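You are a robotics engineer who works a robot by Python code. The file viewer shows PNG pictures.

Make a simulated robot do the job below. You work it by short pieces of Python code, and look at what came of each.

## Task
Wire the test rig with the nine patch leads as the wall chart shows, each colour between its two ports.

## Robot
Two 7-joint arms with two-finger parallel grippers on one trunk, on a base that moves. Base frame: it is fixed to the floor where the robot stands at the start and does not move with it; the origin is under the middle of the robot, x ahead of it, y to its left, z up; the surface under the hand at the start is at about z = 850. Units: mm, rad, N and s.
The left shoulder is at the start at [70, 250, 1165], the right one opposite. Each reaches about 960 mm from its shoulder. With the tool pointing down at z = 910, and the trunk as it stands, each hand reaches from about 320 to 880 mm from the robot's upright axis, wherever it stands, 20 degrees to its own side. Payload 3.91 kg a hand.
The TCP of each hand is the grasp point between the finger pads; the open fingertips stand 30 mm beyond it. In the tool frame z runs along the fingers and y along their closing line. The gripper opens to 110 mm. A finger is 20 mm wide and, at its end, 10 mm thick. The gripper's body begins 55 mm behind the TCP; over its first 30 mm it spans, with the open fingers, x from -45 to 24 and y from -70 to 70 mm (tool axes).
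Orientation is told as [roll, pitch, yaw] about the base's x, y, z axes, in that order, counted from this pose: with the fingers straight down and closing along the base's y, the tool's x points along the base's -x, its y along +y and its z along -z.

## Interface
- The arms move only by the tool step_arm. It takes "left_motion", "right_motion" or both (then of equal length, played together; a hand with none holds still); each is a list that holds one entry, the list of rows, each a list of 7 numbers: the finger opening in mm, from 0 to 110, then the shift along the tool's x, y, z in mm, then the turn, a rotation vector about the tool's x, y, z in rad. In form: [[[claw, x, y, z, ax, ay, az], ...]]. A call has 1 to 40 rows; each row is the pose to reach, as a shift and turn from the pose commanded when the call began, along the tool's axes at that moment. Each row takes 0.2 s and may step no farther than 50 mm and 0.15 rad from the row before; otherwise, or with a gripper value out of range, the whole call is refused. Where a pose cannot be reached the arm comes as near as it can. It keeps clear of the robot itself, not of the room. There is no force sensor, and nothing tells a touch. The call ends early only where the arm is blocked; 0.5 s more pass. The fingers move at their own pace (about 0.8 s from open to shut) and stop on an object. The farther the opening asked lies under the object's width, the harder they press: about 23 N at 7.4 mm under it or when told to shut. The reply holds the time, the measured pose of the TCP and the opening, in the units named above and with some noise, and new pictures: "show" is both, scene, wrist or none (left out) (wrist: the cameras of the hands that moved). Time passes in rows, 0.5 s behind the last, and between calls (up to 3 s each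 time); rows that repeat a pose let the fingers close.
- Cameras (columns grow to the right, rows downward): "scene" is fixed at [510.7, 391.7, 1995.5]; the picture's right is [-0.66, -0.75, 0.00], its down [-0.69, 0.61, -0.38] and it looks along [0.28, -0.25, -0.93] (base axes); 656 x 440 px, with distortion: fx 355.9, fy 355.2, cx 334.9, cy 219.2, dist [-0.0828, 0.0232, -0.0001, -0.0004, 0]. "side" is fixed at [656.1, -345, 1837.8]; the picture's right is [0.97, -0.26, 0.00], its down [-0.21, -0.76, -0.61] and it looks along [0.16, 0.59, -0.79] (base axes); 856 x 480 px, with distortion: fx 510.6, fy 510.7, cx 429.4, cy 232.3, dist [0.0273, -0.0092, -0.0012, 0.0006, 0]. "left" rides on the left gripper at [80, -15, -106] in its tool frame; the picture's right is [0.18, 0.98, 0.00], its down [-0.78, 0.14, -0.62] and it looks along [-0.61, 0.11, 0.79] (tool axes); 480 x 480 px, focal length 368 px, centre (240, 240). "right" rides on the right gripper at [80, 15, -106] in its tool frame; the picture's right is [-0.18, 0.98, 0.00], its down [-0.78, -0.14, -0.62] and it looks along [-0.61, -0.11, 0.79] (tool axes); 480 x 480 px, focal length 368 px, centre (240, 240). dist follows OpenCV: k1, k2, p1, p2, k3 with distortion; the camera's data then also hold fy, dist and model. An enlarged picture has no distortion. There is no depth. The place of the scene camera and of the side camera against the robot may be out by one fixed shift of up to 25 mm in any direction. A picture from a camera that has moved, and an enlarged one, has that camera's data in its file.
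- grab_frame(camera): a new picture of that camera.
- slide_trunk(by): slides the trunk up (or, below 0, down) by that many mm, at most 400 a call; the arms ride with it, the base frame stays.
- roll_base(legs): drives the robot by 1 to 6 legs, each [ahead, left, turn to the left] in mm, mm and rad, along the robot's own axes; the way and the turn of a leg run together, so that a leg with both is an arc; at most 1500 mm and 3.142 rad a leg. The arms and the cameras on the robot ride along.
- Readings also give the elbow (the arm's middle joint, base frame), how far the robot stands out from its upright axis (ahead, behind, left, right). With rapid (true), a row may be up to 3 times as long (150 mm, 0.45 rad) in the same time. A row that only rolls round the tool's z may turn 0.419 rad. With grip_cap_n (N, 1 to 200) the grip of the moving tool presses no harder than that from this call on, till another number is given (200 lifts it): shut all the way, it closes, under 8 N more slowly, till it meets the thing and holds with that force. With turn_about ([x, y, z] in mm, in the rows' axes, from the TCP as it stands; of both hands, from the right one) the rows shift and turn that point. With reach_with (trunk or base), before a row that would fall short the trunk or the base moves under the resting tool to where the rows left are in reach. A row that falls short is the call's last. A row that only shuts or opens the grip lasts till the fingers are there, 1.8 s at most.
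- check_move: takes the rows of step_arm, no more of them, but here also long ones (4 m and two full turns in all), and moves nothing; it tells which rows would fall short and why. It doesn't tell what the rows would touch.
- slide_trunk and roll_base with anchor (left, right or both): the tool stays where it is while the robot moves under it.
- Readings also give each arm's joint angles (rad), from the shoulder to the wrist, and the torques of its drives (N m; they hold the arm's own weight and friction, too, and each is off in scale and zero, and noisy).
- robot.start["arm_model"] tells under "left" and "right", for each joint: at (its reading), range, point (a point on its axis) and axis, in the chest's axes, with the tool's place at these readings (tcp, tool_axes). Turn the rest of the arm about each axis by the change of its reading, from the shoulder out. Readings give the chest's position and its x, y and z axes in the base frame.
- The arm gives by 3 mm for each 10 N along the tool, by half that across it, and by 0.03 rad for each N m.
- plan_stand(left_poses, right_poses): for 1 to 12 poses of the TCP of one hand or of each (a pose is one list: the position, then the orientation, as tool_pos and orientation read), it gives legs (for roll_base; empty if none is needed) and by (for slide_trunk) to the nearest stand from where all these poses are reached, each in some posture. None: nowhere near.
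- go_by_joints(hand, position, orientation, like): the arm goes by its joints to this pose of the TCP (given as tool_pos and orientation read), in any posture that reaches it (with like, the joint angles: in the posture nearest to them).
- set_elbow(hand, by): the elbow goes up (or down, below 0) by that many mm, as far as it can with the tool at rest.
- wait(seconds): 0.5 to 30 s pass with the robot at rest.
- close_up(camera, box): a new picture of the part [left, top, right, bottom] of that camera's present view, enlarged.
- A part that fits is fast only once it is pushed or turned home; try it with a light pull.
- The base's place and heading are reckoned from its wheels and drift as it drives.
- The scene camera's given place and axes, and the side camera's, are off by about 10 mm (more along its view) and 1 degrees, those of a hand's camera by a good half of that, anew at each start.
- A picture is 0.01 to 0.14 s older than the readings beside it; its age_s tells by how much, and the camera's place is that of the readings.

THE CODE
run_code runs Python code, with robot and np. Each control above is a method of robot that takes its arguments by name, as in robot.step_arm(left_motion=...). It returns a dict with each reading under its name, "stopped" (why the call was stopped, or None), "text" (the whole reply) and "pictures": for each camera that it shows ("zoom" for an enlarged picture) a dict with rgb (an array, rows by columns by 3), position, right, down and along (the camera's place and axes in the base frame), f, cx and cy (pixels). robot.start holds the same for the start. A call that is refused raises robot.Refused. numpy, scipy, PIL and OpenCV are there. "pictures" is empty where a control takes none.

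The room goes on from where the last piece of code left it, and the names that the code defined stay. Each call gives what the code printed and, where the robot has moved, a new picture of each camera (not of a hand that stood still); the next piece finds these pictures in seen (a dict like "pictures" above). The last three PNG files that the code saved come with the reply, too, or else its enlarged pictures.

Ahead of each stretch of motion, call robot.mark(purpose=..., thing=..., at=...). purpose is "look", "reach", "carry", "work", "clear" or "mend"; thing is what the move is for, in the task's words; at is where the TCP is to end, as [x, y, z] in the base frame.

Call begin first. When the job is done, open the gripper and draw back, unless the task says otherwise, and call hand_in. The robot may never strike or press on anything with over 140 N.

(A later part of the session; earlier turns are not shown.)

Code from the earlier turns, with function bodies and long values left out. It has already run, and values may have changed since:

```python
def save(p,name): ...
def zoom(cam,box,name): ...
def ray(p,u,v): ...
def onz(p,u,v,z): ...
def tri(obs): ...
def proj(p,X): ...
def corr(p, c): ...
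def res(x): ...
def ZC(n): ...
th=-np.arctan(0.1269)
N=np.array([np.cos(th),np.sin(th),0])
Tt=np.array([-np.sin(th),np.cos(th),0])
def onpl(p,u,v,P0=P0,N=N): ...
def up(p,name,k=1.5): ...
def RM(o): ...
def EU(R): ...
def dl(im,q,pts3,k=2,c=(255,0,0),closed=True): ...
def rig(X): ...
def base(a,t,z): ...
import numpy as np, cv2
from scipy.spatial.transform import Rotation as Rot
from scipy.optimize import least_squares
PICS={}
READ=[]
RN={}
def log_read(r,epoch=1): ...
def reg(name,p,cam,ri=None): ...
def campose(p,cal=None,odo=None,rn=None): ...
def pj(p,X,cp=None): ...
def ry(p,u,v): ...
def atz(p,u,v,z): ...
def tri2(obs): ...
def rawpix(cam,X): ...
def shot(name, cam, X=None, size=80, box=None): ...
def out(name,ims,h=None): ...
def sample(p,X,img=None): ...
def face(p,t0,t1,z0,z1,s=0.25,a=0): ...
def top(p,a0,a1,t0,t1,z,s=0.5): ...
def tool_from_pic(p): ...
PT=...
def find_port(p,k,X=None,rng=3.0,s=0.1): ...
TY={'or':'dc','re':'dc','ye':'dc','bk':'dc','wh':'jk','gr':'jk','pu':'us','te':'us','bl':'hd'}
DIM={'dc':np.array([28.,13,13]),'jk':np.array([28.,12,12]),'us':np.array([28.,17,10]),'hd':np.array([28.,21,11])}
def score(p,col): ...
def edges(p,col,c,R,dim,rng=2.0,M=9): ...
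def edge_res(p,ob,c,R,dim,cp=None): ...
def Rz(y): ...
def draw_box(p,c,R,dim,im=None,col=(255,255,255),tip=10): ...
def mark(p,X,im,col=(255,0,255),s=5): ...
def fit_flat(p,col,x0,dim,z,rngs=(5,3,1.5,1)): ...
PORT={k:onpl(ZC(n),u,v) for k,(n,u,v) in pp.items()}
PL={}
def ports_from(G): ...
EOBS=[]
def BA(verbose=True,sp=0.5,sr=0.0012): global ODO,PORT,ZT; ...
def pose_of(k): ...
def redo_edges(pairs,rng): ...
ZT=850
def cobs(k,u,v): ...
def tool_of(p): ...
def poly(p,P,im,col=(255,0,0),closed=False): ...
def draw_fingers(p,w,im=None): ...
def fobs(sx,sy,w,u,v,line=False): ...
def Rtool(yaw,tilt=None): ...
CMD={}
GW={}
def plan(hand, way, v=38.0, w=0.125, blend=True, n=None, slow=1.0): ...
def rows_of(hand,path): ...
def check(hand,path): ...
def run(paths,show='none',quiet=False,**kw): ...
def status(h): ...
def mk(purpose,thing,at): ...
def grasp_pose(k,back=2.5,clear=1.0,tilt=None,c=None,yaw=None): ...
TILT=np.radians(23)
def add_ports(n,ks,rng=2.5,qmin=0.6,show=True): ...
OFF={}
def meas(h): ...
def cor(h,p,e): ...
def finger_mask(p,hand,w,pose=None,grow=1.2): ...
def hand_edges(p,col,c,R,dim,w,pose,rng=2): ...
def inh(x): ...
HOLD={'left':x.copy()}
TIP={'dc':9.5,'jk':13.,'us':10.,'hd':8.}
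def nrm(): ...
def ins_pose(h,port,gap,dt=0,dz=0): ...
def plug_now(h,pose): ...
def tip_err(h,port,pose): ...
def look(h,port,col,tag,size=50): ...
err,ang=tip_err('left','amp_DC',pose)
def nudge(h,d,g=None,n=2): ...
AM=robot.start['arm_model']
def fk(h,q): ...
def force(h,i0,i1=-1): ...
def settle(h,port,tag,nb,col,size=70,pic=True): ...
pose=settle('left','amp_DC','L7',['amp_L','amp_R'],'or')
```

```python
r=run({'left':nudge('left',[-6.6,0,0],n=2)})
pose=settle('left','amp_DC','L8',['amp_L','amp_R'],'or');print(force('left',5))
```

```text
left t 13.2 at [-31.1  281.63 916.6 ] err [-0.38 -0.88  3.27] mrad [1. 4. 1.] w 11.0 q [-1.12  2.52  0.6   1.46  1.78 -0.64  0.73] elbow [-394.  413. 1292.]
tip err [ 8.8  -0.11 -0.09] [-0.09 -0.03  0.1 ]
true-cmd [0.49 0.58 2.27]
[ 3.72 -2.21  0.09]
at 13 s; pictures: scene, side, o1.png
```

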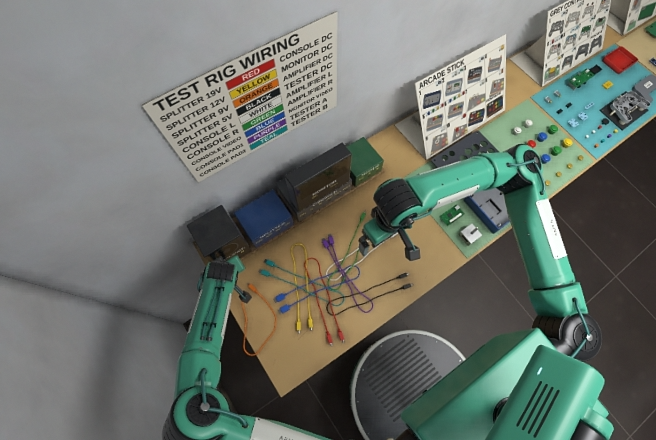

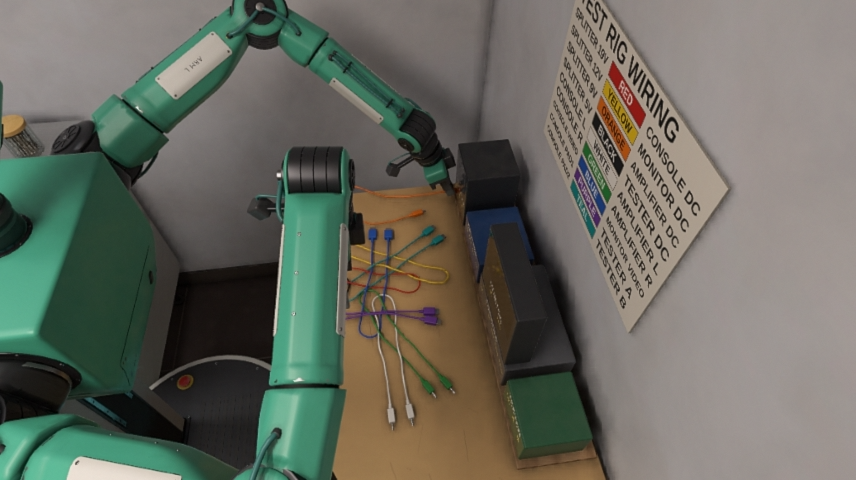

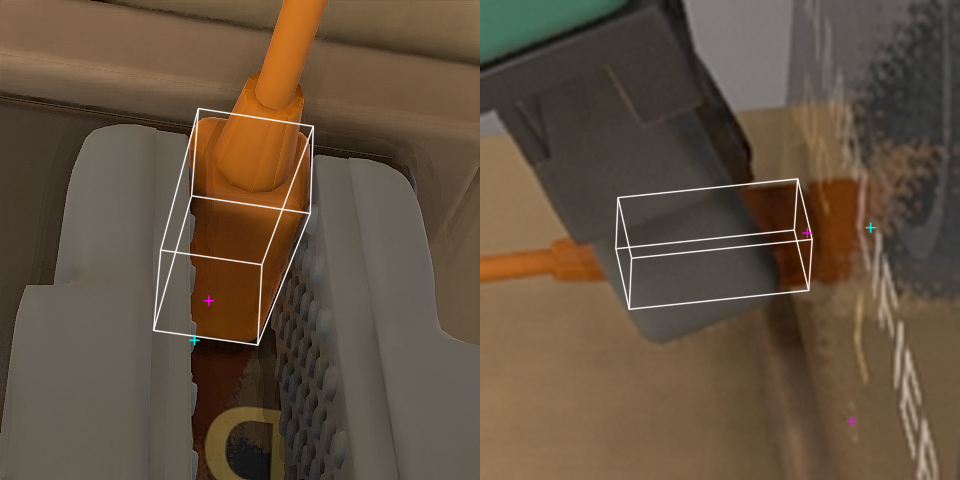

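```python
r=run({'left':nudge('left',[-2.0,0,0],n=1)})
pose=settle('left','amp_DC','L9',['amp_L','amp_R'],'or',pic=False);print(force('left',5))
for i in range(4,len(READ)): print(i,READ[i]['tq']['left'])
```

```text
left t 13.6 at [-31.4  281.59 916.4 ] err [ 1.32 -0.91  3.07] mrad [ 0. -3.  1.] w 11.0 q [-1.12  2.52  0.6   1.47  1.76 -0.64  0.74] elbow [-392.  414. 1294.]
tip err [ 8.63 -0.08  0.04] [-0.08 -0.44  0.07]
true-cmd [2.17 0.67 2.14]
[-1.35 -1.28  0.18]
4 [31.7   4.03  7.59 -3.29 -0.11  0.19  0.06]
5 [31.28  3.73  7.19 -3.35 -0.14  0.33  0.09]
6 [33.26  4.27  7.71 -4.12 -1.04  1.45 -0.03]
7 [35.69  4.48  8.71 -7.35 -2.18  2.62  0.15]
8 [33.15  4.05  8.73 -2.75 -0.45  1.28  0.02]
9 [31.68  3.2   7.14 -2.24  0.11  0.39  0.1 ]
at 14 s; pictures: scene, side, 104_zoom.png
```

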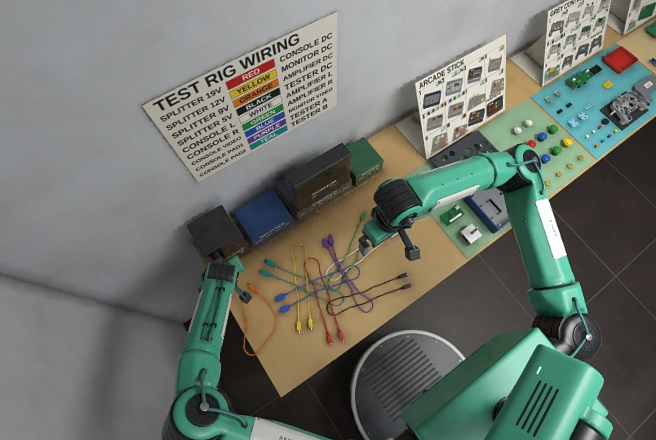

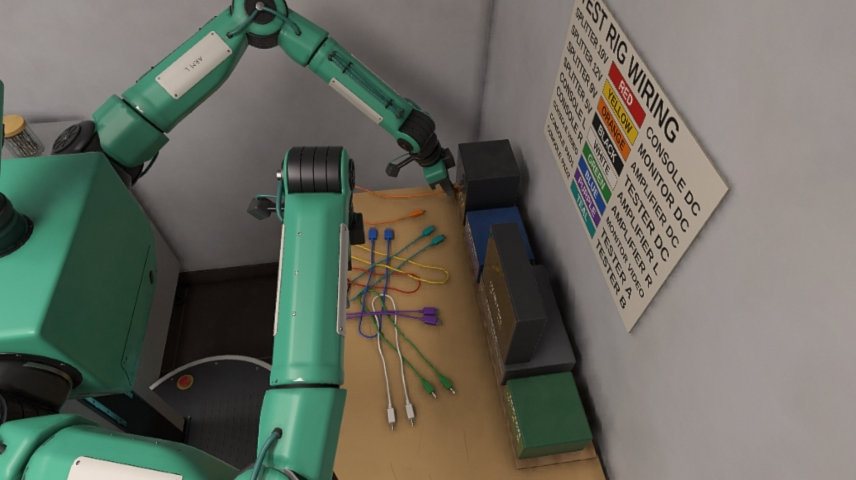

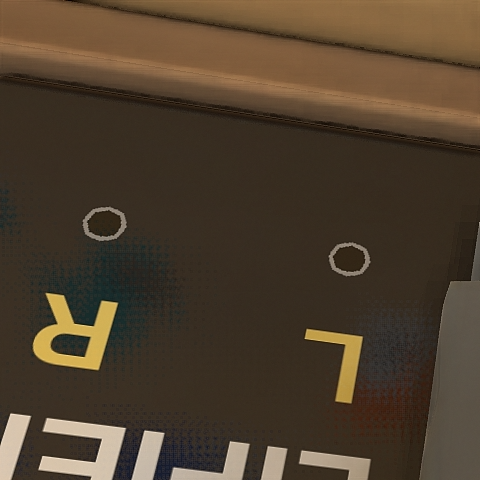

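```python
def release(h,port,thing,extra=7):
    w=DIM[PT[port]][1]+extra; p0,R=CMD[h]
    mk('clear',thing,p0-R[:,2]*45); run({h:[(p0,R,w)]},quiet=True)
def up_way(h,d=45):
    p0,R=CMD[h]; return (p0-R[:,2]*d,EU(R),GW[h])
release('left','amp_DC','orange lead')
gp,ge,zg=grasp_pose('pu2',back=1.5,clear=0.6);Rg=RM(ge);ax=Rz(ge[2])[:,0]
pl=plan('left',[up_way('left'),(base(-190,395,1030),[0,-TILT,th],26)])
pr=plan('right',[(gp+ax*10-Rg[:,2]*100,ge,30),(gp+ax*16-Rg[:,2]*30,ge,18)])
mk('reach','purple lead',gp)
r=run({'left':pl,'right':pr})
meas('right')
a=shot('R2a','right',(pose_of('pu1')[0]+pose_of('pu2')[0])/2,75);b=shot('R2b','right',PORT['con_V'],130);c=shot('R2c','right',PORT['sp5'],130)
im=draw_box(a,*pose_of('pu1'));draw_box(a,*pose_of('pu2'),im);draw_fingers(a,18,im);ims=[im]
for p in(b,c):
    im=p['rgb'].copy()
    for k in PORT: mark(p,PORT[k],im)
    ims.append(im)
out('o1',ims); out('o2',shot('SD5','side',PORT['amp_DC']-N*60,150))
```

```text
left t 17.7 at [-190.46  398.29 1027.6 ] err [-0.46  3.29 -2.4 ] mrad [-5.  1. -3.] w 26.0 q [-0.52  2.04  0.36  1.91  1.66 -0.9   0.59] elbow [-592.  547. 1314.]
right t 17.7 at [-123.1   -48.28  909.9 ] err [-0.65 -1.7   0.11] mrad [0. 3. 2.] w 18.7 q [ 1.58  0.21 -1.78  1.54 -1.97  1.42 -1.41] elbow [-300. -374. 1163.]
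at 18 s; pictures: scene, right, left, side, o1.png, o2.png
```

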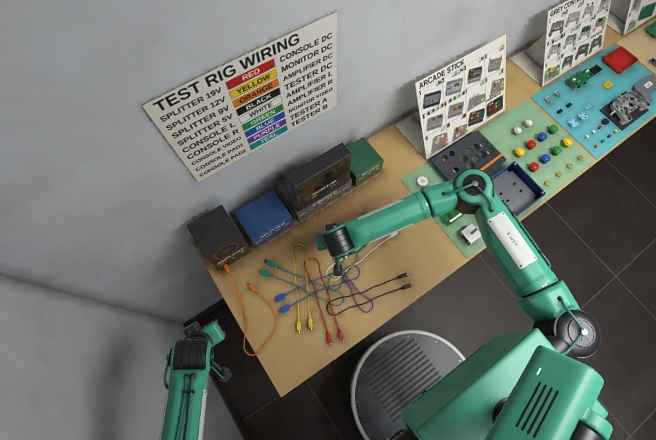

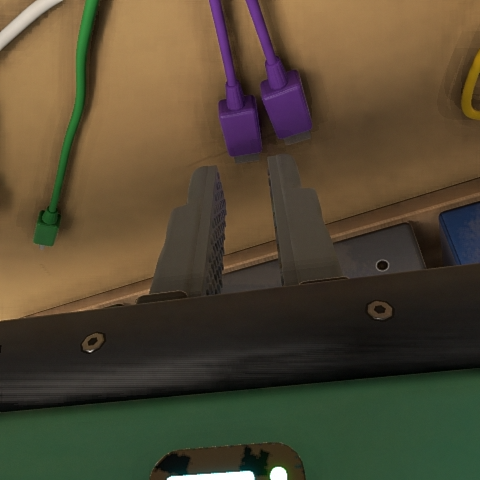

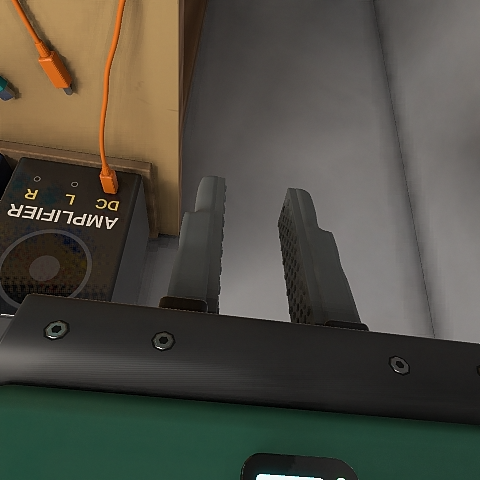

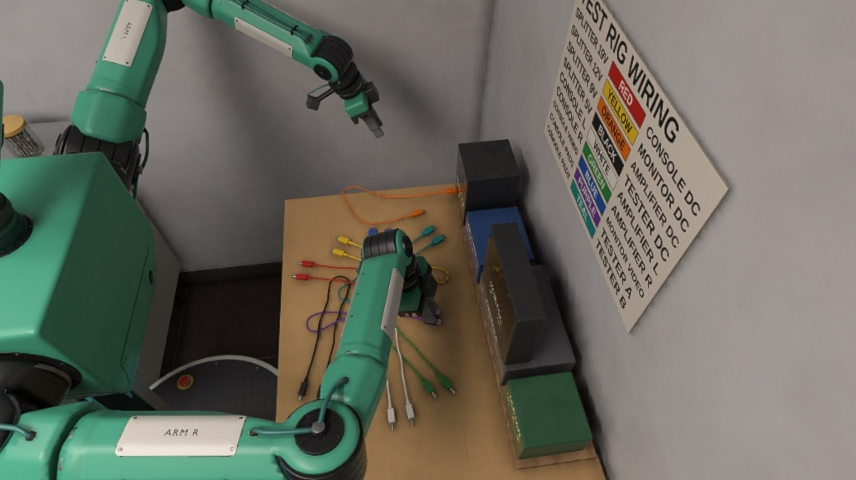

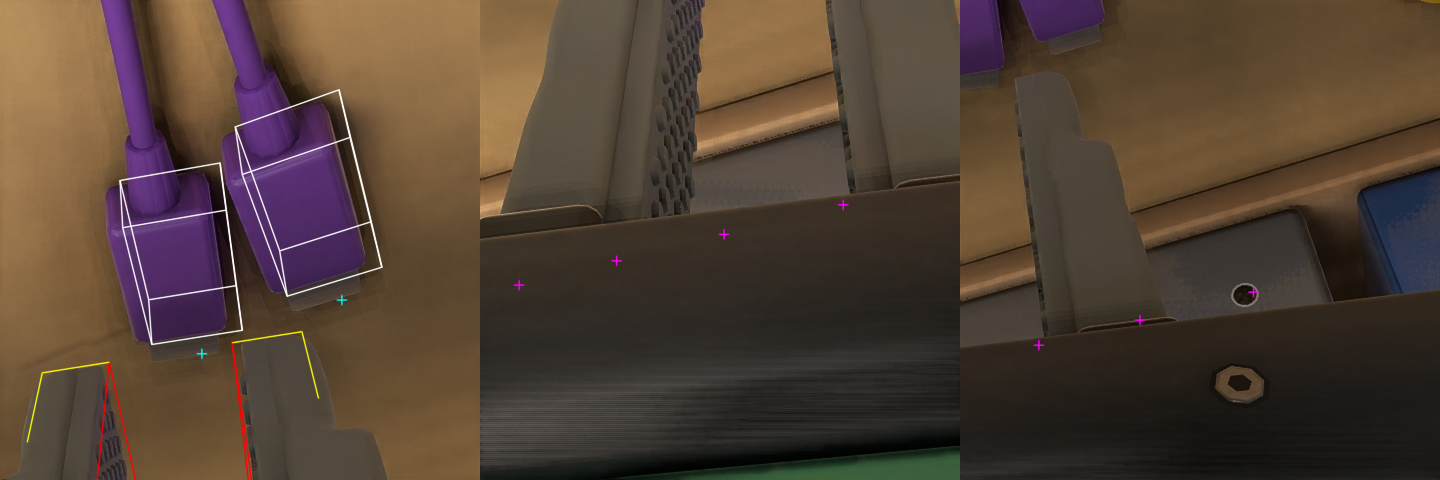

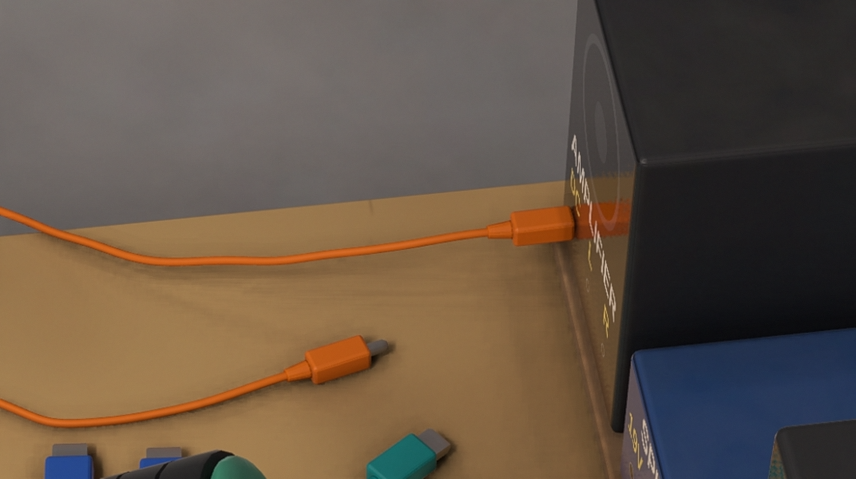

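```python
shot('R2d','right',PORT['con_DC'],40);shot('R2e','right',pose_of('gr1')[0],50)
add_ports('R2d',['con_DC'],4)
pr=[('R2a','pu1'),('R2a','pu2'),('R2e','gr1')]
for rg in(3.5,2,1): redo_edges(pr,rg); BA(2*(rg==1),sp=0.7)
def show_fits(ns,name='o1'):
    ims=[]
    for n in ns:
        im=PICS[n]['rgb'].copy()
        for a,k,ob in EOBS:
            if a==n: 
                draw_box(PICS[n],*pose_of(k),im,tip=TIP[TY[k[:2]]])
                for o in ob: cv2.circle(im,(int(o[3]),int(o[4])),2,(0,255,0),-1)
        ims.append(im)
    out(name,ims)
show_fits(['R2a','R2e'])
pt,Rt=tool_of(PICS['R2a']);print(rig(pt)-rig(CMD['right'][0]))
c2,R2,_=pose_of('pu2');c1,R1,d=pose_of('pu1')
print([(R2.T@(c1+R1@np.array(v)-c2))[:2] for v in[(-12.7,-7.7,0),(12.7,-7.7,0),(12.7,-6,0),(22.5,-6,0)]])
```

```text
R2d con_DC 0.92 [-2.58  0.22]
rms 0.381 it 1
scene [-1.01 -0.35 -9.13] [0.12 0.19 0.16] +- [4.92 2.97 2.05] [0.14 0.25 0.07]
side [ 6.68 -3.97 -9.21] [-0.09 -0.22  0.09] +- [2.4  1.47 1.63] [0.07 0.11 0.07]
left [ 8.21 -5.48 -5.43] [ 0.11 -0.61  0.65] +- [0.61 0.32 1.19] [0.08 0.09 0.06]
right [-5.85 -4.38 -1.45] [ 0.06  0.52 -0.59] +- [0.52 0.27 1.16] [0.07 0.11 0.07]
odo [-0.26  0.51] -0.09 rig [ -3.98  -0.12 888.81 963.34] -6.97 +- [1.16 0.   0.91 1.43] t0 [ 282.93  150.32  -14.9  -252.6   -67.55 -137.64   35.01] zt [851.54] [0.99]
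{'dc': [25.2, 11.4, 10.4], 'jk': [25.1, 11.5, 10.2], 'us': [25.5, 15.6, 10.2], 'hd': [25.4, 17.9, 10.8]}
{('left', 0): [0.5, 0.6, -0.4, 0.9, 0.7, 0.7], ('left', 1): [-0.0, -0.1, 1.0, -0.5, -1.2, -0.2], ('left', 2): [0.2, 0.5, 0.5, -0.0, 0.3, -0.6], ('left', 3): [0.7, 0.5, -0.1, -0.1, -0.2, 0.4], ('left', 4): [0.2, -0.3, 0.2, -0.1, -0.0, 0.0], ('left', 5): [-0.6, -0.8, -1.1, 0.1, 0.1, -0.1], ('left', 6): [-0.0, -0.4, 0.1, -0.1, 0.0, 0.0], ('left', 7): [-0.2, 0.3, 0.3, -0.0, 0.0, -0.1], ('left', 8): [-0.3, -0.1, 0.3, -0.1, 0.0, -0.1], ('left', 9): [-0.3, -0.4, 0.0, -0.1, 0.0, -0.1], ('right', 0): [-0.5, -0.6, -0.2, -0.6, 0.6, 0.1], ('right', 1): [-0.4, -0.2, -0.0, -0.1, -0.0, -0.0], ('right', 11): [0.7, 1.1, -0.4, -0.4, 0.1, 1.0]}
worst [(2.1, 'FR2:x'), (1.6, 'L3c:or2'), (1.1, 'L2c:or2'), (1.1, 'FR1:x'), (1.1, 'FL2:x'), (1.0, 'R2a:pu2')]
[ 0.47 -1.82  0.37]
[array([-18.22,  10.49]), array([ 6.67, 15.57]), array([ 6.33, 17.23]), array([15.93, 19.19])]
at 18 s; pictures: o1.png
```

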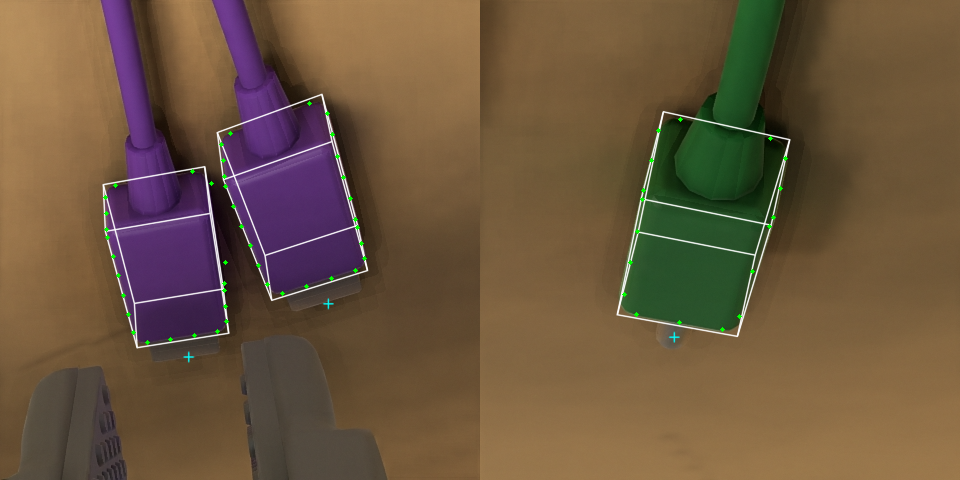

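```python
def set_off(h,pose): OFF[h]=(pose[0]-CMD[h][0],pose[1]@CMD[h][1].T)
set_off('right',tool_of(PICS['R2a']))
gp,ge,zg=grasp_pose('pu2',back=1.5,clear=0.3);Rg=RM(ge);ax=Rz(ge[2])[:,0]
p,e=cor('right',gp+ax*22+[0,0,1.0],ge)
path=plan('right',[(p-RM(e)[:,2]*14,e,18),(p,e,18)],v=18)+[(p,RM(e),34)]
r=run({'right':path})
a=shot('R3a','right',pose_of('pu2')[0],75);out('o1',a)
```

```text
right t 19.1 at [-107.53  -50.24  888.1 ] err [0.6  0.63 4.11] mrad [ 1. -3. -2.] w 33.8 q [ 1.54  0.2  -1.79  1.49 -2.    1.37 -1.43] elbow [-301. -366. 1150.]
at 20 s; pictures: scene, right, side, o1.png
```

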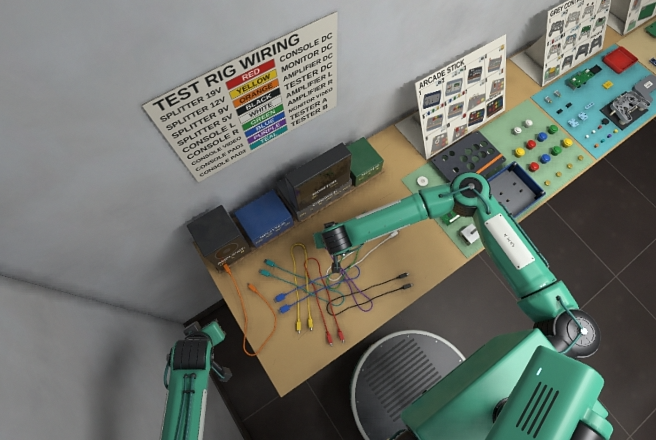

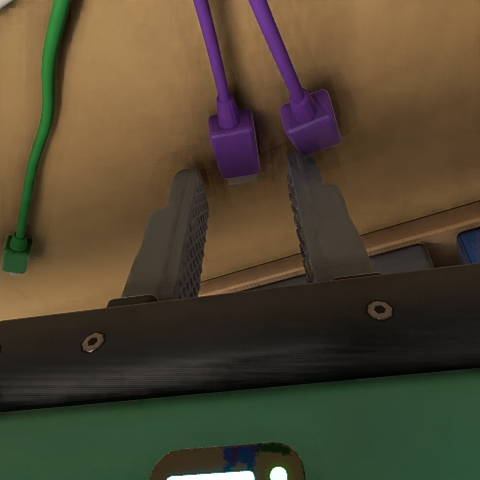

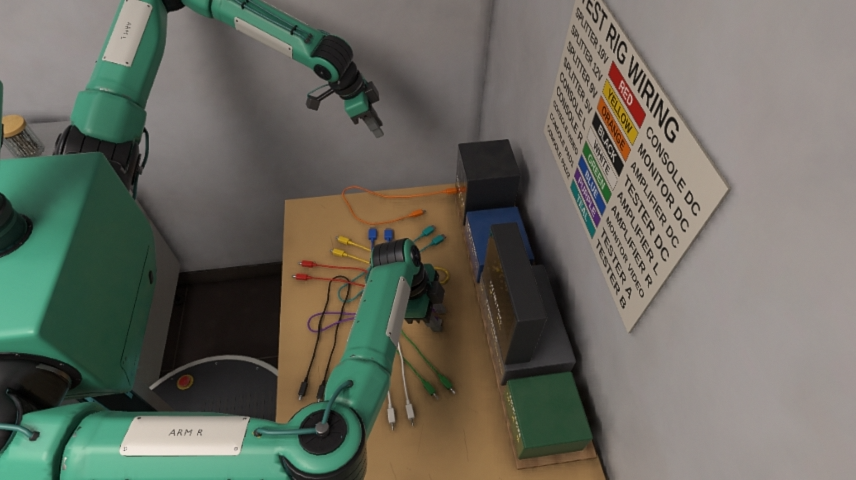

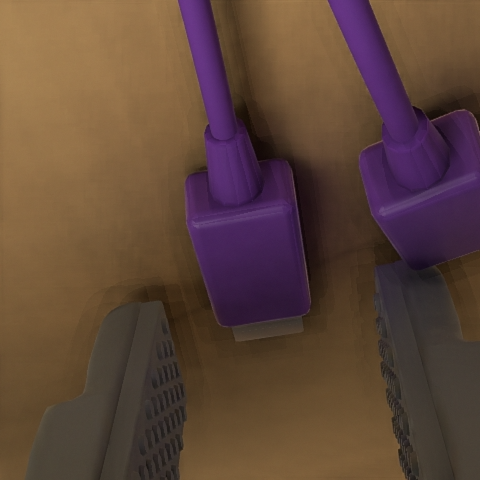

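```python
print(force('right',11))
p0,R=CMD['right']
p,e=cor('right',gp-Rg[:,2]*16,ge)
path=[(p0+[0,0,2],R,46),(p0+[0,0,3],R,46)]
CM=CMD['right'];CMD['right']=(p0+[0,0,3],R);GW['right']=46
path+=plan('right',[(p0+[0,0,16]-ax*3,e,46),(p,e,20)],v=18);CMD['right']=CM
r=run({'right':path})
a=shot('R4a','right',pose_of('pu2')[0]+Tt*8,80)
shot('R4e','right',pose_of('gr1')[0],50);pr=[('R4a','pu2'),('R4e','gr1')]
for rg in(2.5,1): redo_edges(pr,rg); BA(0,sp=0.7)
x1,ob,e_=fit_flat(a,'pu',PL['pu1']+[2,10,0.1],DIM['us'],ZT+5.1);print(x1-PL['pu1'],e_,len(ob))
im=draw_box(a,*pose_of('pu2'));draw_box(a,np.r_[x1[:2],ZT+5.1],Rz(x1[2]),DIM['us'],im);out('o1',im)
c2,R2,_=pose_of('pu2');c1,R1=np.r_[x1[:2],ZT+5.1],Rz(x1[2])
print([(R2.T@(c1+R1@np.array(v)-c2))[:2] for v in[(-12.7,-7.7,0),(12.7,-7.7,0),(12.7,-6,0),(22.5,-6,0)]])
pt,Rt=tool_of(a);print(rig(pt)-rig(CMD['right'][0]),ZT)
```

```text
[-1.35  0.7  -5.48]
right t 21.2 at [-135.46  -40.68  897.1 ] err [-0.55  1.18 -0.62] mrad [-1. -1. -2.] w 20.0 q [ 1.56  0.2  -1.79  1.57 -1.99  1.42 -1.36] elbow [-299. -370. 1156.]
[ 5.68 12.16  0.13] 1.39534234140885 22
[array([-16.98,  22.55]), array([ 7.02, 30.89]), array([ 6.46, 32.5 ]), array([15.72, 35.72])]
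[-0.69  1.44  0.23] 850.894136648806
at 21 s; pictures: scene, right, side, o1.png
```

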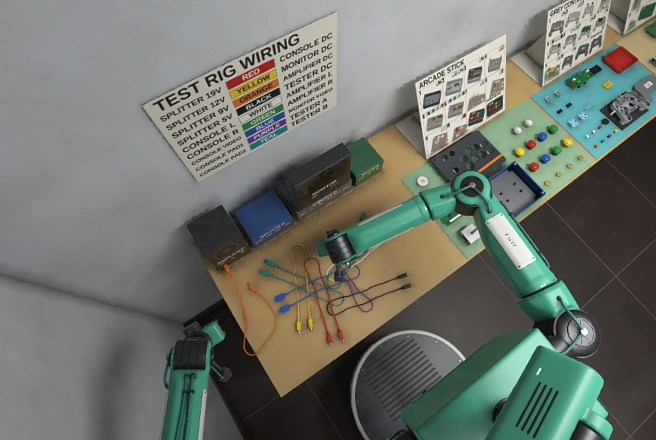

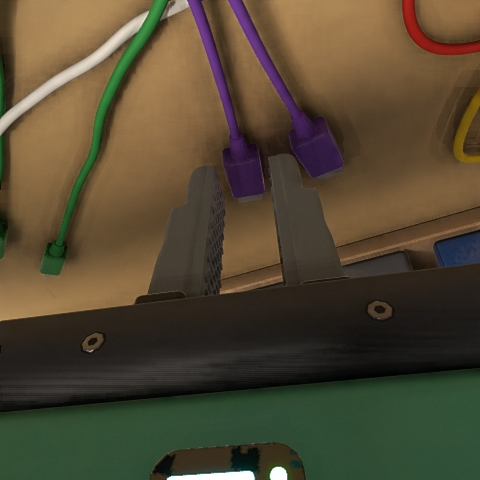

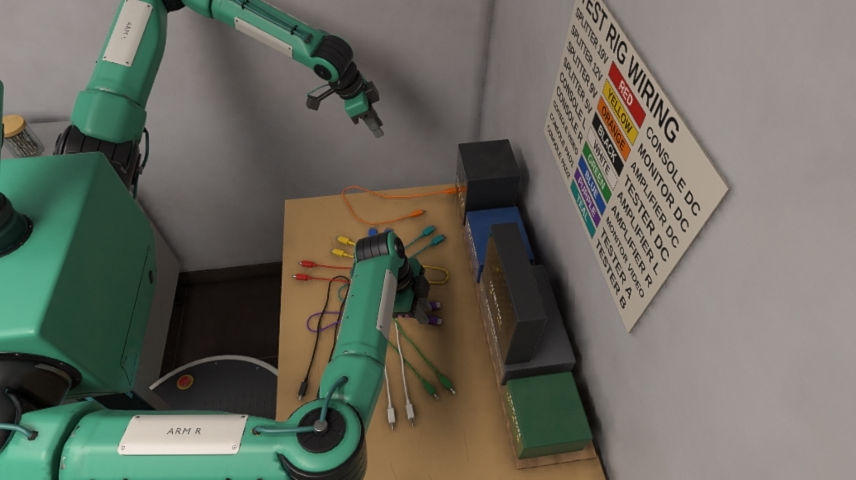

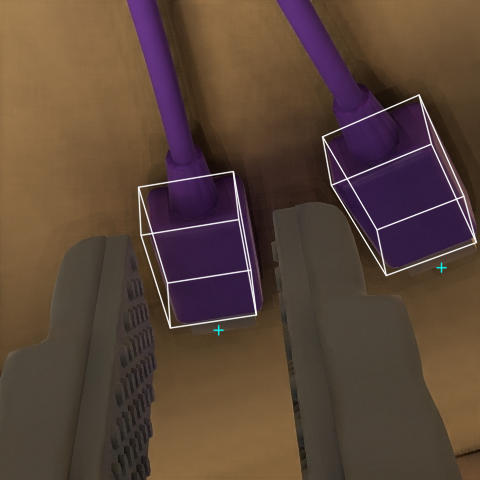

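```python
EOBS[:]=[o for o in EOBS if (o[0],o[1])!=('R4a','pu2')];BA(0,sp=0.7)
a=PICS['R4a'];pose=tool_of(a);print(rig(pose[0])-rig(CMD['right'][0]),ZT)
def fit_hand_flat(p,col,x0,w,rngs=(3,2,1)):
    dim=DIM[TY[col]];z=ZT+dim[2]/2;x=np.array(x0,float);pose=tool_of(p) if p['cam'] in('left','right') else None
    for rg in rngs:
        ob=hand_edges(p,col,np.r_[x[:2],z],Rz(x[2]),dim,w,pose,rg) if pose is not None else edges(p,col,np.r_[x[:2],z],Rz(x[2]),dim,rg,M=20)
        if len(ob)<8: print('few edges');break
        s=least_squares(lambda x:edge_res(p,ob,np.r_[x[:2],z],Rz(x[2]),dim),x,loss='cauchy',f_scale=2.0 if rg>1 else 1.0,x_scale=[1,1,0.05]);x=s.x
    im=np.clip(255*(p['rgb']/255.)**0.7,0,255).astype(np.uint8);draw_box(p,np.r_[x[:2],z],Rz(x[2]),dim,im,tip=TIP[TY[col]])
    for o in ob: cv2.circle(im,(int(o[3]),int(o[4])),2,(0,255,0),-1)
    print(col,rig(np.r_[x[:2],z]),'yaw',np.degrees(x[2]-th).round(1),'moved',(x-x0)[:2],'n',len(ob),'res',np.median(abs(s.fun)).round(2)); return x,im
x2,im=fit_hand_flat(a,'pu',PL['pu2'],20);out('o2',im)
def grip(h,x,col,w,back=1.5,clear=0.2,pose=None,tag='g'):
    set_off(h,pose); dim=DIM[TY[col]]
    gp,ge,zg=grasp_pose(None,back=back,clear=clear,c=np.r_[x[:2],ZT+dim[2]/2],yaw=x[2]);e0=EU(CMD[h][1])[2];ge[2]=e0+(ge[2]-e0+np.pi)%(2*np.pi)-np.pi
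    p,e=cor(h,gp,ge); d=(p-CMD[h][0])@RM(e)[:,2]
    way=[(p-RM(e)[:,2]*12,e,w),(p,e,w)] if d>20 else [(p,e,w)]
    r=run({h:plan(h,way,v=20)+[(p,RM(e),0)]})
    GR[h]=(x.copy(),col,gp)
def inhand(h,tag,show=True):
    x0,col,gp=GR[h];dim=DIM[TY[col]];c0=np.r_[x0[:2],ZT+dim[2]/2]
    a=shot(tag,h,c0,48);pt,Rt=tool_of(a);cl=Rt.T@(c0-pt);x=np.array([cl[0],cl[2],0,0]);w=READ[-1]['w'][h]
    print('hand-target',rig(pt)-rig(gp),'cl',cl)
    for rg in(2.5,1.5,1):
        cl,Rl=inh(x); ob=hand_edges(a,col,pt+Rt@cl,Rt@Rl,dim,w,(pt,Rt),rg)
        def f(x):
            cl,Rl=inh(x); c=pt+Rt@cl; R=Rt@Rl
            return np.r_[edge_res(a,ob,c,R,dim)/2 if len(ob) else [],(c[2]-ZT-dim[2]/2)/0.5,R[2,0]/0.005,x[3]/0.3,(c-c0)@Rz(x0[2])[:,0]/1.0]
        s=least_squares(f,x,loss='soft_l1',x_scale=[1,1,.05,1]);x=s.x
    print('hold',x,len(ob),np.median(abs(s.fun)).round(2));HOLD[h]=x
    cl,Rl=inh(x);im=np.clip(255*(a['rgb']/255.)**0.65,0,255).astype(np.uint8);draw_box(a,pt+Rt@cl,Rt@Rl,dim,im,tip=TIP[TY[col]])
    for o in ob: cv2.circle(im,(int(o[3]),int(o[4])),2,(0,255,0),-1)
    if show: out('o1',im)
    return im
GR={}
grip('right',x2,'pu',20,pose=pose)
shot('R5e','right',pose_of('gr1')[0],50)
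for rg in(2.5,1): redo_edges([('R5e','gr1')],rg); BA(0,sp=0.7)
inhand('right','R5a');print(force('right',-2))
```

```text
[-0.61  1.35  0.27] 850.8872240110802
pu [-114.52  -48.5   855.99] yaw -17.9 moved [0.86 1.05] n 58 res 0.35
right t 23.0 at [-127.74  -43.53  883.3 ] err [-1.64  2.4   0.96] mrad [-6.  2.  2.] w 15.0 q [ 1.54  0.2  -1.8   1.54 -2.    1.39 -1.4 ] elbow [-300. -366. 1146.]
hand-target [0.46 0.53 0.32] cl [-1.27 -0.49 29.3 ]
hold [-0.67 28.2  -0.01  0.  ] 17 0.22
[-0.41  0.01  0.52]
at 23 s; pictures: scene, right, side, o2.png, o1.png
```

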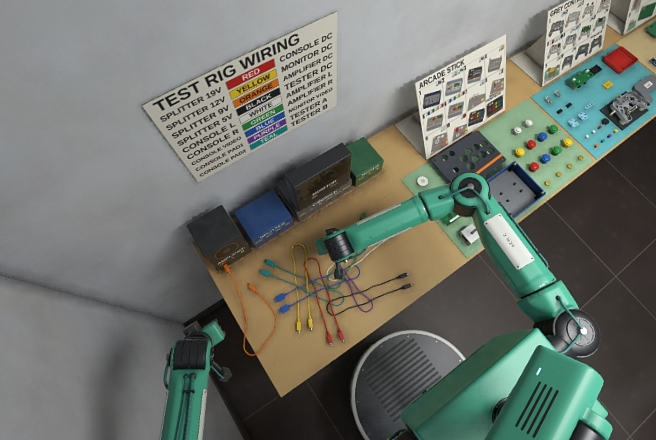

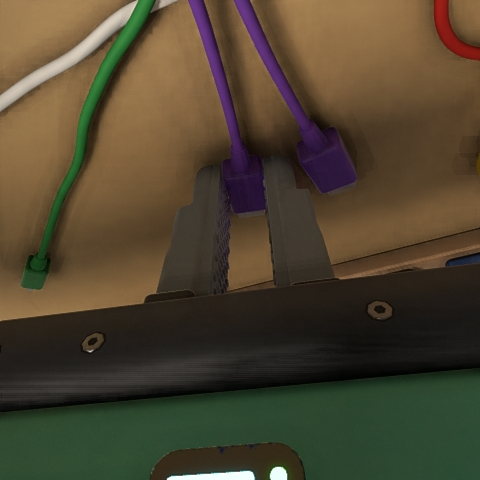

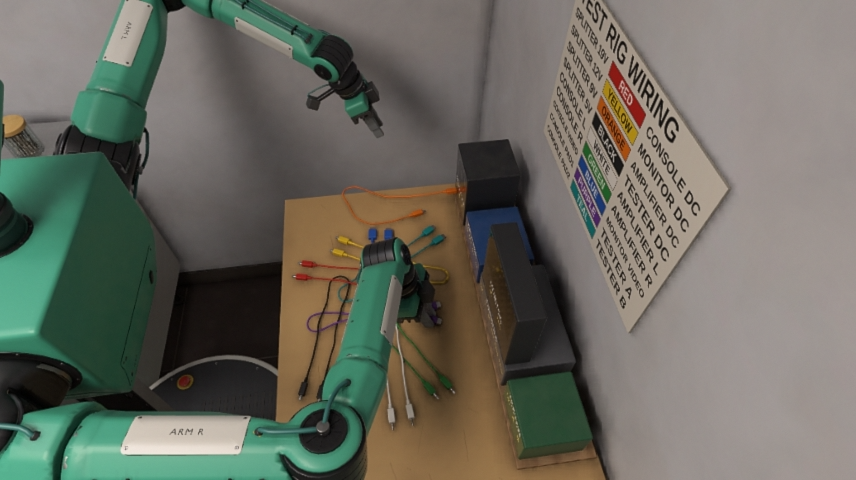

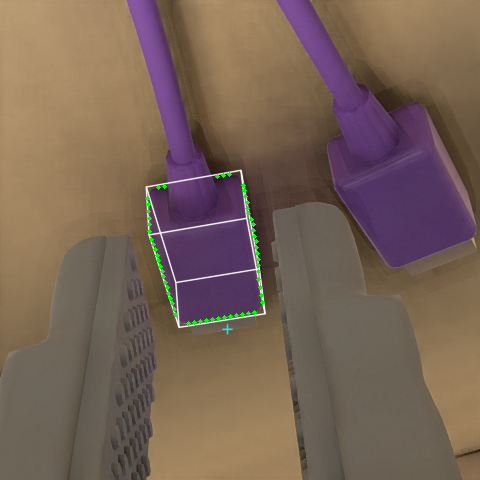

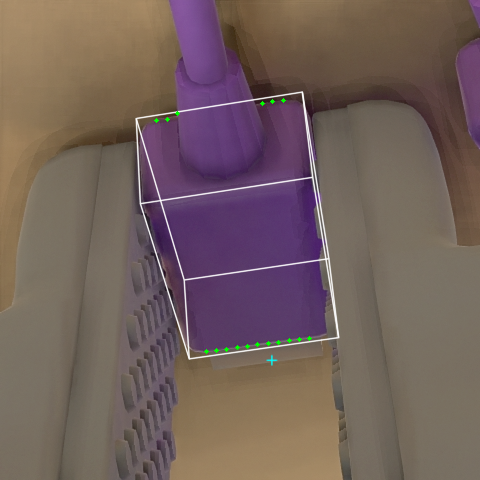

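```python
def inhand(h,tag,show=True,again=False):
    x0,col,gp=GR[h];dim=DIM[TY[col]];c0=np.r_[x0[:2],ZT+dim[2]/2]
    a=PICS[tag] if again else shot(tag,h,c0,48);pt,Rt=tool_of(a);cl=Rt.T@(c0-pt);x=np.array([cl[0],cl[2],0,0]);w=READ[-1]['w'][h]
    print('hand-target',rig(pt)-rig(gp),'cl',cl)
    for rg in(2.5,1.5,1):
        cl,Rl=inh(x); ob=hand_edges(a,col,pt+Rt@cl,Rt@Rl,dim,w,(pt,Rt),rg)
        def f(x):
            cl,Rl=inh(x); c=pt+Rt@cl; R=Rt@Rl
            return np.r_[edge_res(a,ob,c,R,dim)/(1.6*np.sqrt(max(len(ob),2)/2)) if len(ob) else [],(c[2]-ZT-dim[2]/2)/0.5,R[2,0]/0.003,x[3]/0.15,(c-c0)@Rz(x0[2])[:,0]/1.0]
        s=least_squares(f,x,loss='soft_l1',x_scale=[1,1,.05,1]);x=s.x
    print('hold',x,len(ob),np.median(abs(s.fun)).round(2));HOLD[h]=x
    cl,Rl=inh(x);im=np.clip(255*(a['rgb']/255.)**0.65,0,255).astype(np.uint8);draw_box(a,pt+Rt@cl,Rt@Rl,dim,im,tip=TIP[TY[col]])
    for o in ob: cv2.circle(im,(int(o[3]),int(o[4])),2,(0,255,0),-1)
    if show: out('o1',im)
    return im
inhand('right','R5a',show=False,again=True)
BIAS={'left':np.array([-0.8,0.5,2.4]),'right':np.array([-0.5,0,0.5])}
def carry(h,port,thing,via,gap=5,v=30,lead=25):
    ip,ie=ins_pose(h,port,gap); b=BIAS[h]; p=ip-N*b[0]-Tt*b[1]-[0,0,b[2]]
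    way=[]
    for q,y in via: way.append((q,[0,-TILT,y],0))
    ie[2]=way[-1][1][2]+(ie[2]-way[-1][1][2]+np.pi)%(2*np.pi)-np.pi
    path=plan(h,way+[(p-N*lead+[0,0,3],ie,0),(p,ie,0)],v=v); return path,ip
p0,R=CMD['right'];y0=EU(R)[2]
path,ip=carry('right','con_P1','purple lead',[(p0+[0,0,30]+N*5,y0),(base(-90,-125,925),th)])
mk('carry','purple lead',ip);print(len(path));r=run({'right':path})
shot('R6b','right',PORT['con_P2'],60);add_ports('R6b',['con_P2'],4)
shot('R6c','right',(PORT['con_V']+PORT['con_R'])/2,75);add_ports('R6c',['con_V','con_R'],4)
BA(2,sp=0.7)
pose=look('right','con_P1','pu','R6');print(rig(pose[0])-rig(CMD['right'][0]))
```

```text
hand-target [0.46 0.53 0.32] cl [-1.27 -0.49 29.3 ]
hold [-1.15 28.98 -0.    0.  ] 16 0.26
9
right t 25.3 at [ -42.16 -151.51  915.1 ] err [-0.38  3.35  0.69] mrad [-2. -1.  0.] w 15.0 q [ 1.58  0.42 -1.77  1.45 -1.91  1.18 -2.01] elbow [-324. -451. 1162.]
R6b con_P2 0.51 [-0.29 -0.01]
R6c con_V 0.55 [ 4.  -0.2]
R6c con_R 0.9 [-0.24 -0.27]
rms 0.391 it 9
scene [-0.67 -0.17 -9.66] [0.1  0.17 0.18] +- [4.9  2.96 1.98] [0.14 0.25 0.07]
side [ 7.81 -3.89 -9.42] [-0.09 -0.21  0.12] +- [2.28 1.35 1.53] [0.07 0.11 0.07]
left [ 7.87 -5.39 -4.84] [ 0.12 -0.64  0.64] +- [0.54 0.31 1.05] [0.08 0.09 0.06]
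right [-6.07 -4.41 -0.88] [ 0.07  0.48 -0.59] +- [0.48 0.26 1.04] [0.07 0.1  0.07]
odo [0.13 0.26] -0.06 rig [ -3.25  -0.12 888.55 962.99] -6.94 +- [0.96 0.   0.78 1.34] t0 [ 283.05  150.45  -14.75 -252.44  -67.38 -137.48   35.  ] zt [851.23] [0.83]
{'dc': [25.2, 11.4, 10.4], 'jk': [25.1, 11.5, 10.4], 'us': [25.5, 15.6, 10.2], 'hd': [25.4, 17.9, 10.8]}
{('left', 0): [0.5, 0.5, -0.4, 0.8, 0.7, 0.6], ('left', 1): [0.0, -0.1, 1.0, -0.5, -1.2, -0.1], ('left', 2): [0.2, 0.5, 0.5, -0.0, 0.3, -0.6], ('left', 3): [0.8, 0.4, -0.1, -0.1, -0.2, 0.4], ('left', 4): [0.3, -0.3, 0.2, -0.1, -0.0, 0.0], ('left', 5): [-0.5, -0.8, -1.1, 0.1, 0.1, -0.1], ('left', 6): [0.0, -0.4, 0.1, -0.1, -0.0, 0.0], ('left', 7): [-0.2, 0.3, 0.3, -0.0, -0.0, -0.1], ('left', 8): [-0.3, -0.1, 0.3, -0.1, 0.0, -0.1], ('left', 9): [-0.3, -0.4, 0.1, -0.1, 0.0, -0.1], ('right', 0): [-0.5, -0.5, -0.2, -0.6, 0.6, 0.1], ('right', 1): [-0.1, -0.1, -0.0, -0.1, -0.2, 0.3], ('right', 11): [1.1, 1.3, -0.3, -0.6, 0.1, 1.2], ('right', 13): [-1.2, -0.8, 0.3, -0.2, 0.2, -0.6], ('right', 14): [0.0, 0.2, -1.0, 0.5, 0.0, 0.0], ('right', 15): [0.1, 0.1, 0.2, 0.0, -0.0, 0.0]}
worst [(2.3, 'FR2:x'), (1.7, 'L3c:or2'), (1.1, 'L2c:or2'), (1.1, 'FL2:x'), (1.0, 'R2a:pu2'), (1.0, 'FR1:x')]
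tip err [-3.34  3.26  0.08] [-0.19 -0.04  0.06]
[1.18 3.21 0.47]
at 25 s; pictures: scene, right, side, o1.png
```

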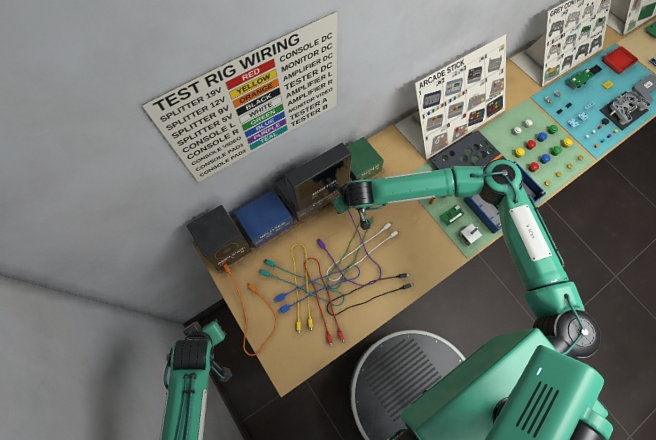

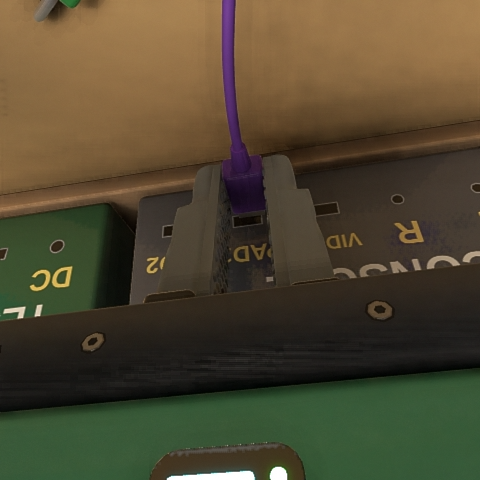

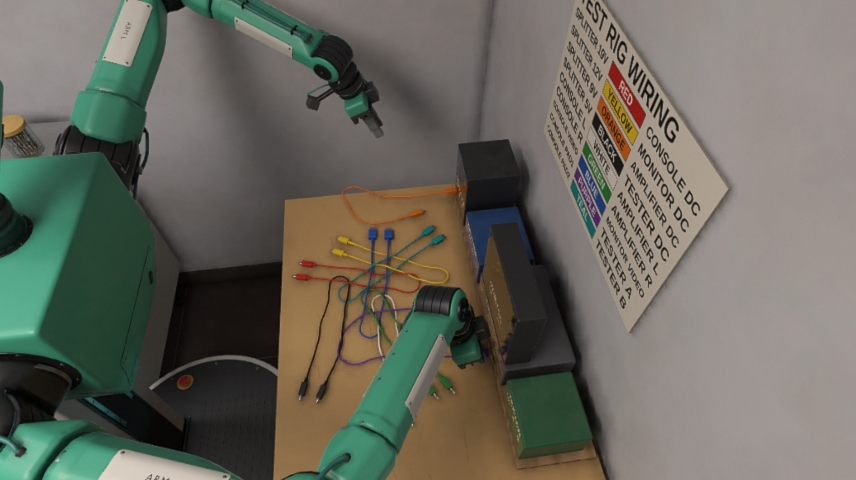

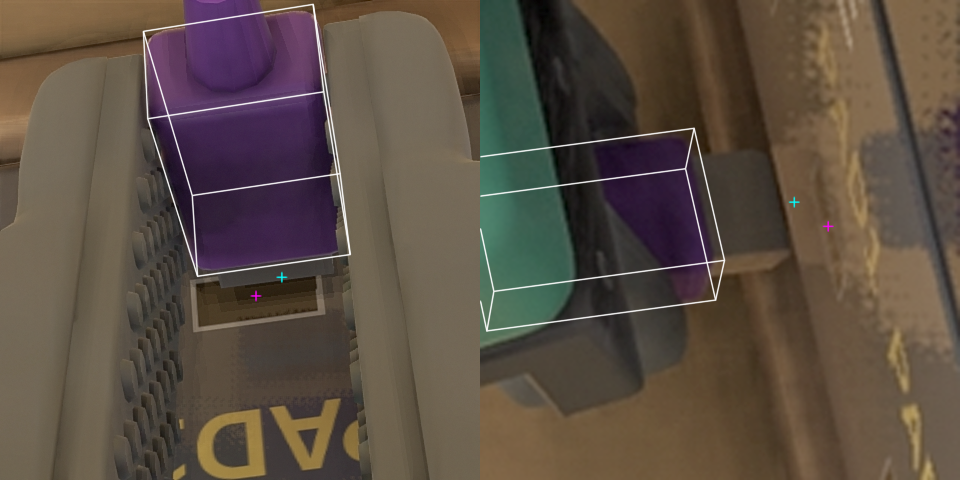

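```python
TIP['us']=8.7
r=run({'right':nudge('right',[3.5,-3.0,0.2],n=2)})
pose=settle('right','con_P1','R7',['con_R'],'pu',50)
```

```text
right t 26.1 at [ -39.54 -153.1   914.3 ] err [-1.26  4.75 -0.31] mrad [-2. -1.  0.] w 15.0 q [ 1.58  0.43 -1.77  1.45 -1.91  1.18 -2.02] elbow [-325. -454. 1164.]
tip err [-2.26 -0.29 -0.2 ] [-0.14  0.04  0.07]
true-cmd [-0.02  2.92  0.29]
at 26 s; pictures: scene, right, side, o1.png
```

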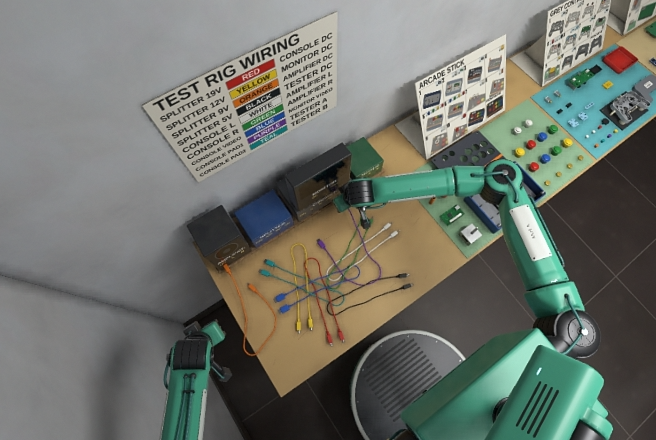

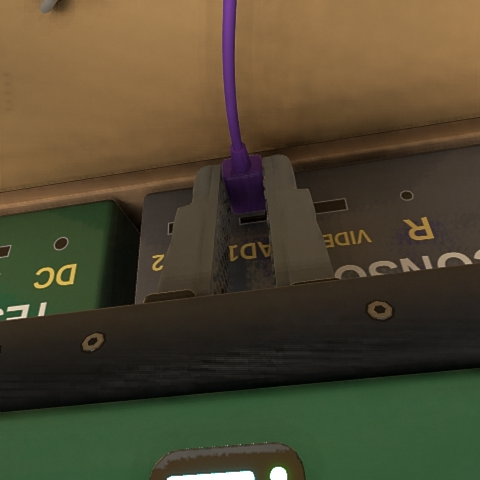

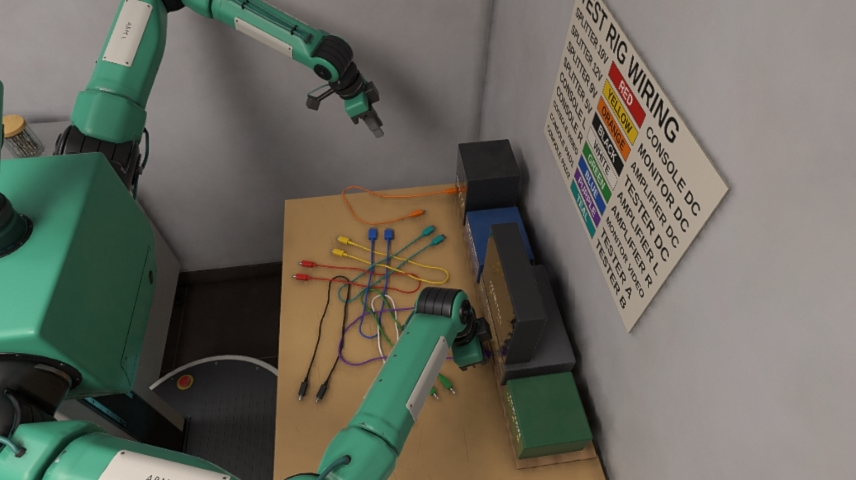

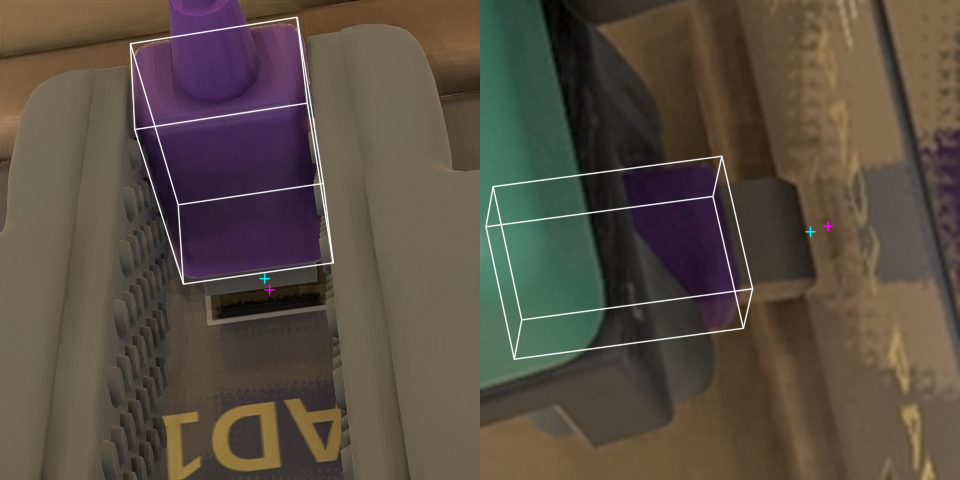

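```python
def push(h,port,thing,d,n=6):
    global I0
    I0=len(READ)-1
    mk('work',thing,CMD[h][0]+nrm()*d[0]); p0,R=CMD[h]
    path=[(p0+nrm()*d[0]*f+(Tt*d[1]+np.array([0,0,d[2]]))*min(1,(i+1)/1),R,0) for i,f in enumerate(np.interp(np.arange(1,n+1),[0,1,n],[0,0.07,1]))]
    run({h:path}); print('force',force(h,I0))
push('right','con_P1','purple lead',[16,0.4,0.4])
pose=settle('right','con_P1','R8',['con_R'],'pu',50)
```

```text
right t 27.5 at [ -27.01 -154.93  914.2 ] err [-4.73  2.42 -0.81] mrad [-1.  9.  2.] w 15.0 q [ 1.57  0.4  -1.76  1.38 -1.88  1.18 -2.07] elbow [-321. -445. 1163.]
force [11.85 -0.31 -1.38]
tip err [ 9.72 -0.1  -0.67] [-0.11  0.51  0.1 ]
true-cmd [-3.86  2.83 -0.14]
at 28 s; pictures: scene, right, side, o1.png
```

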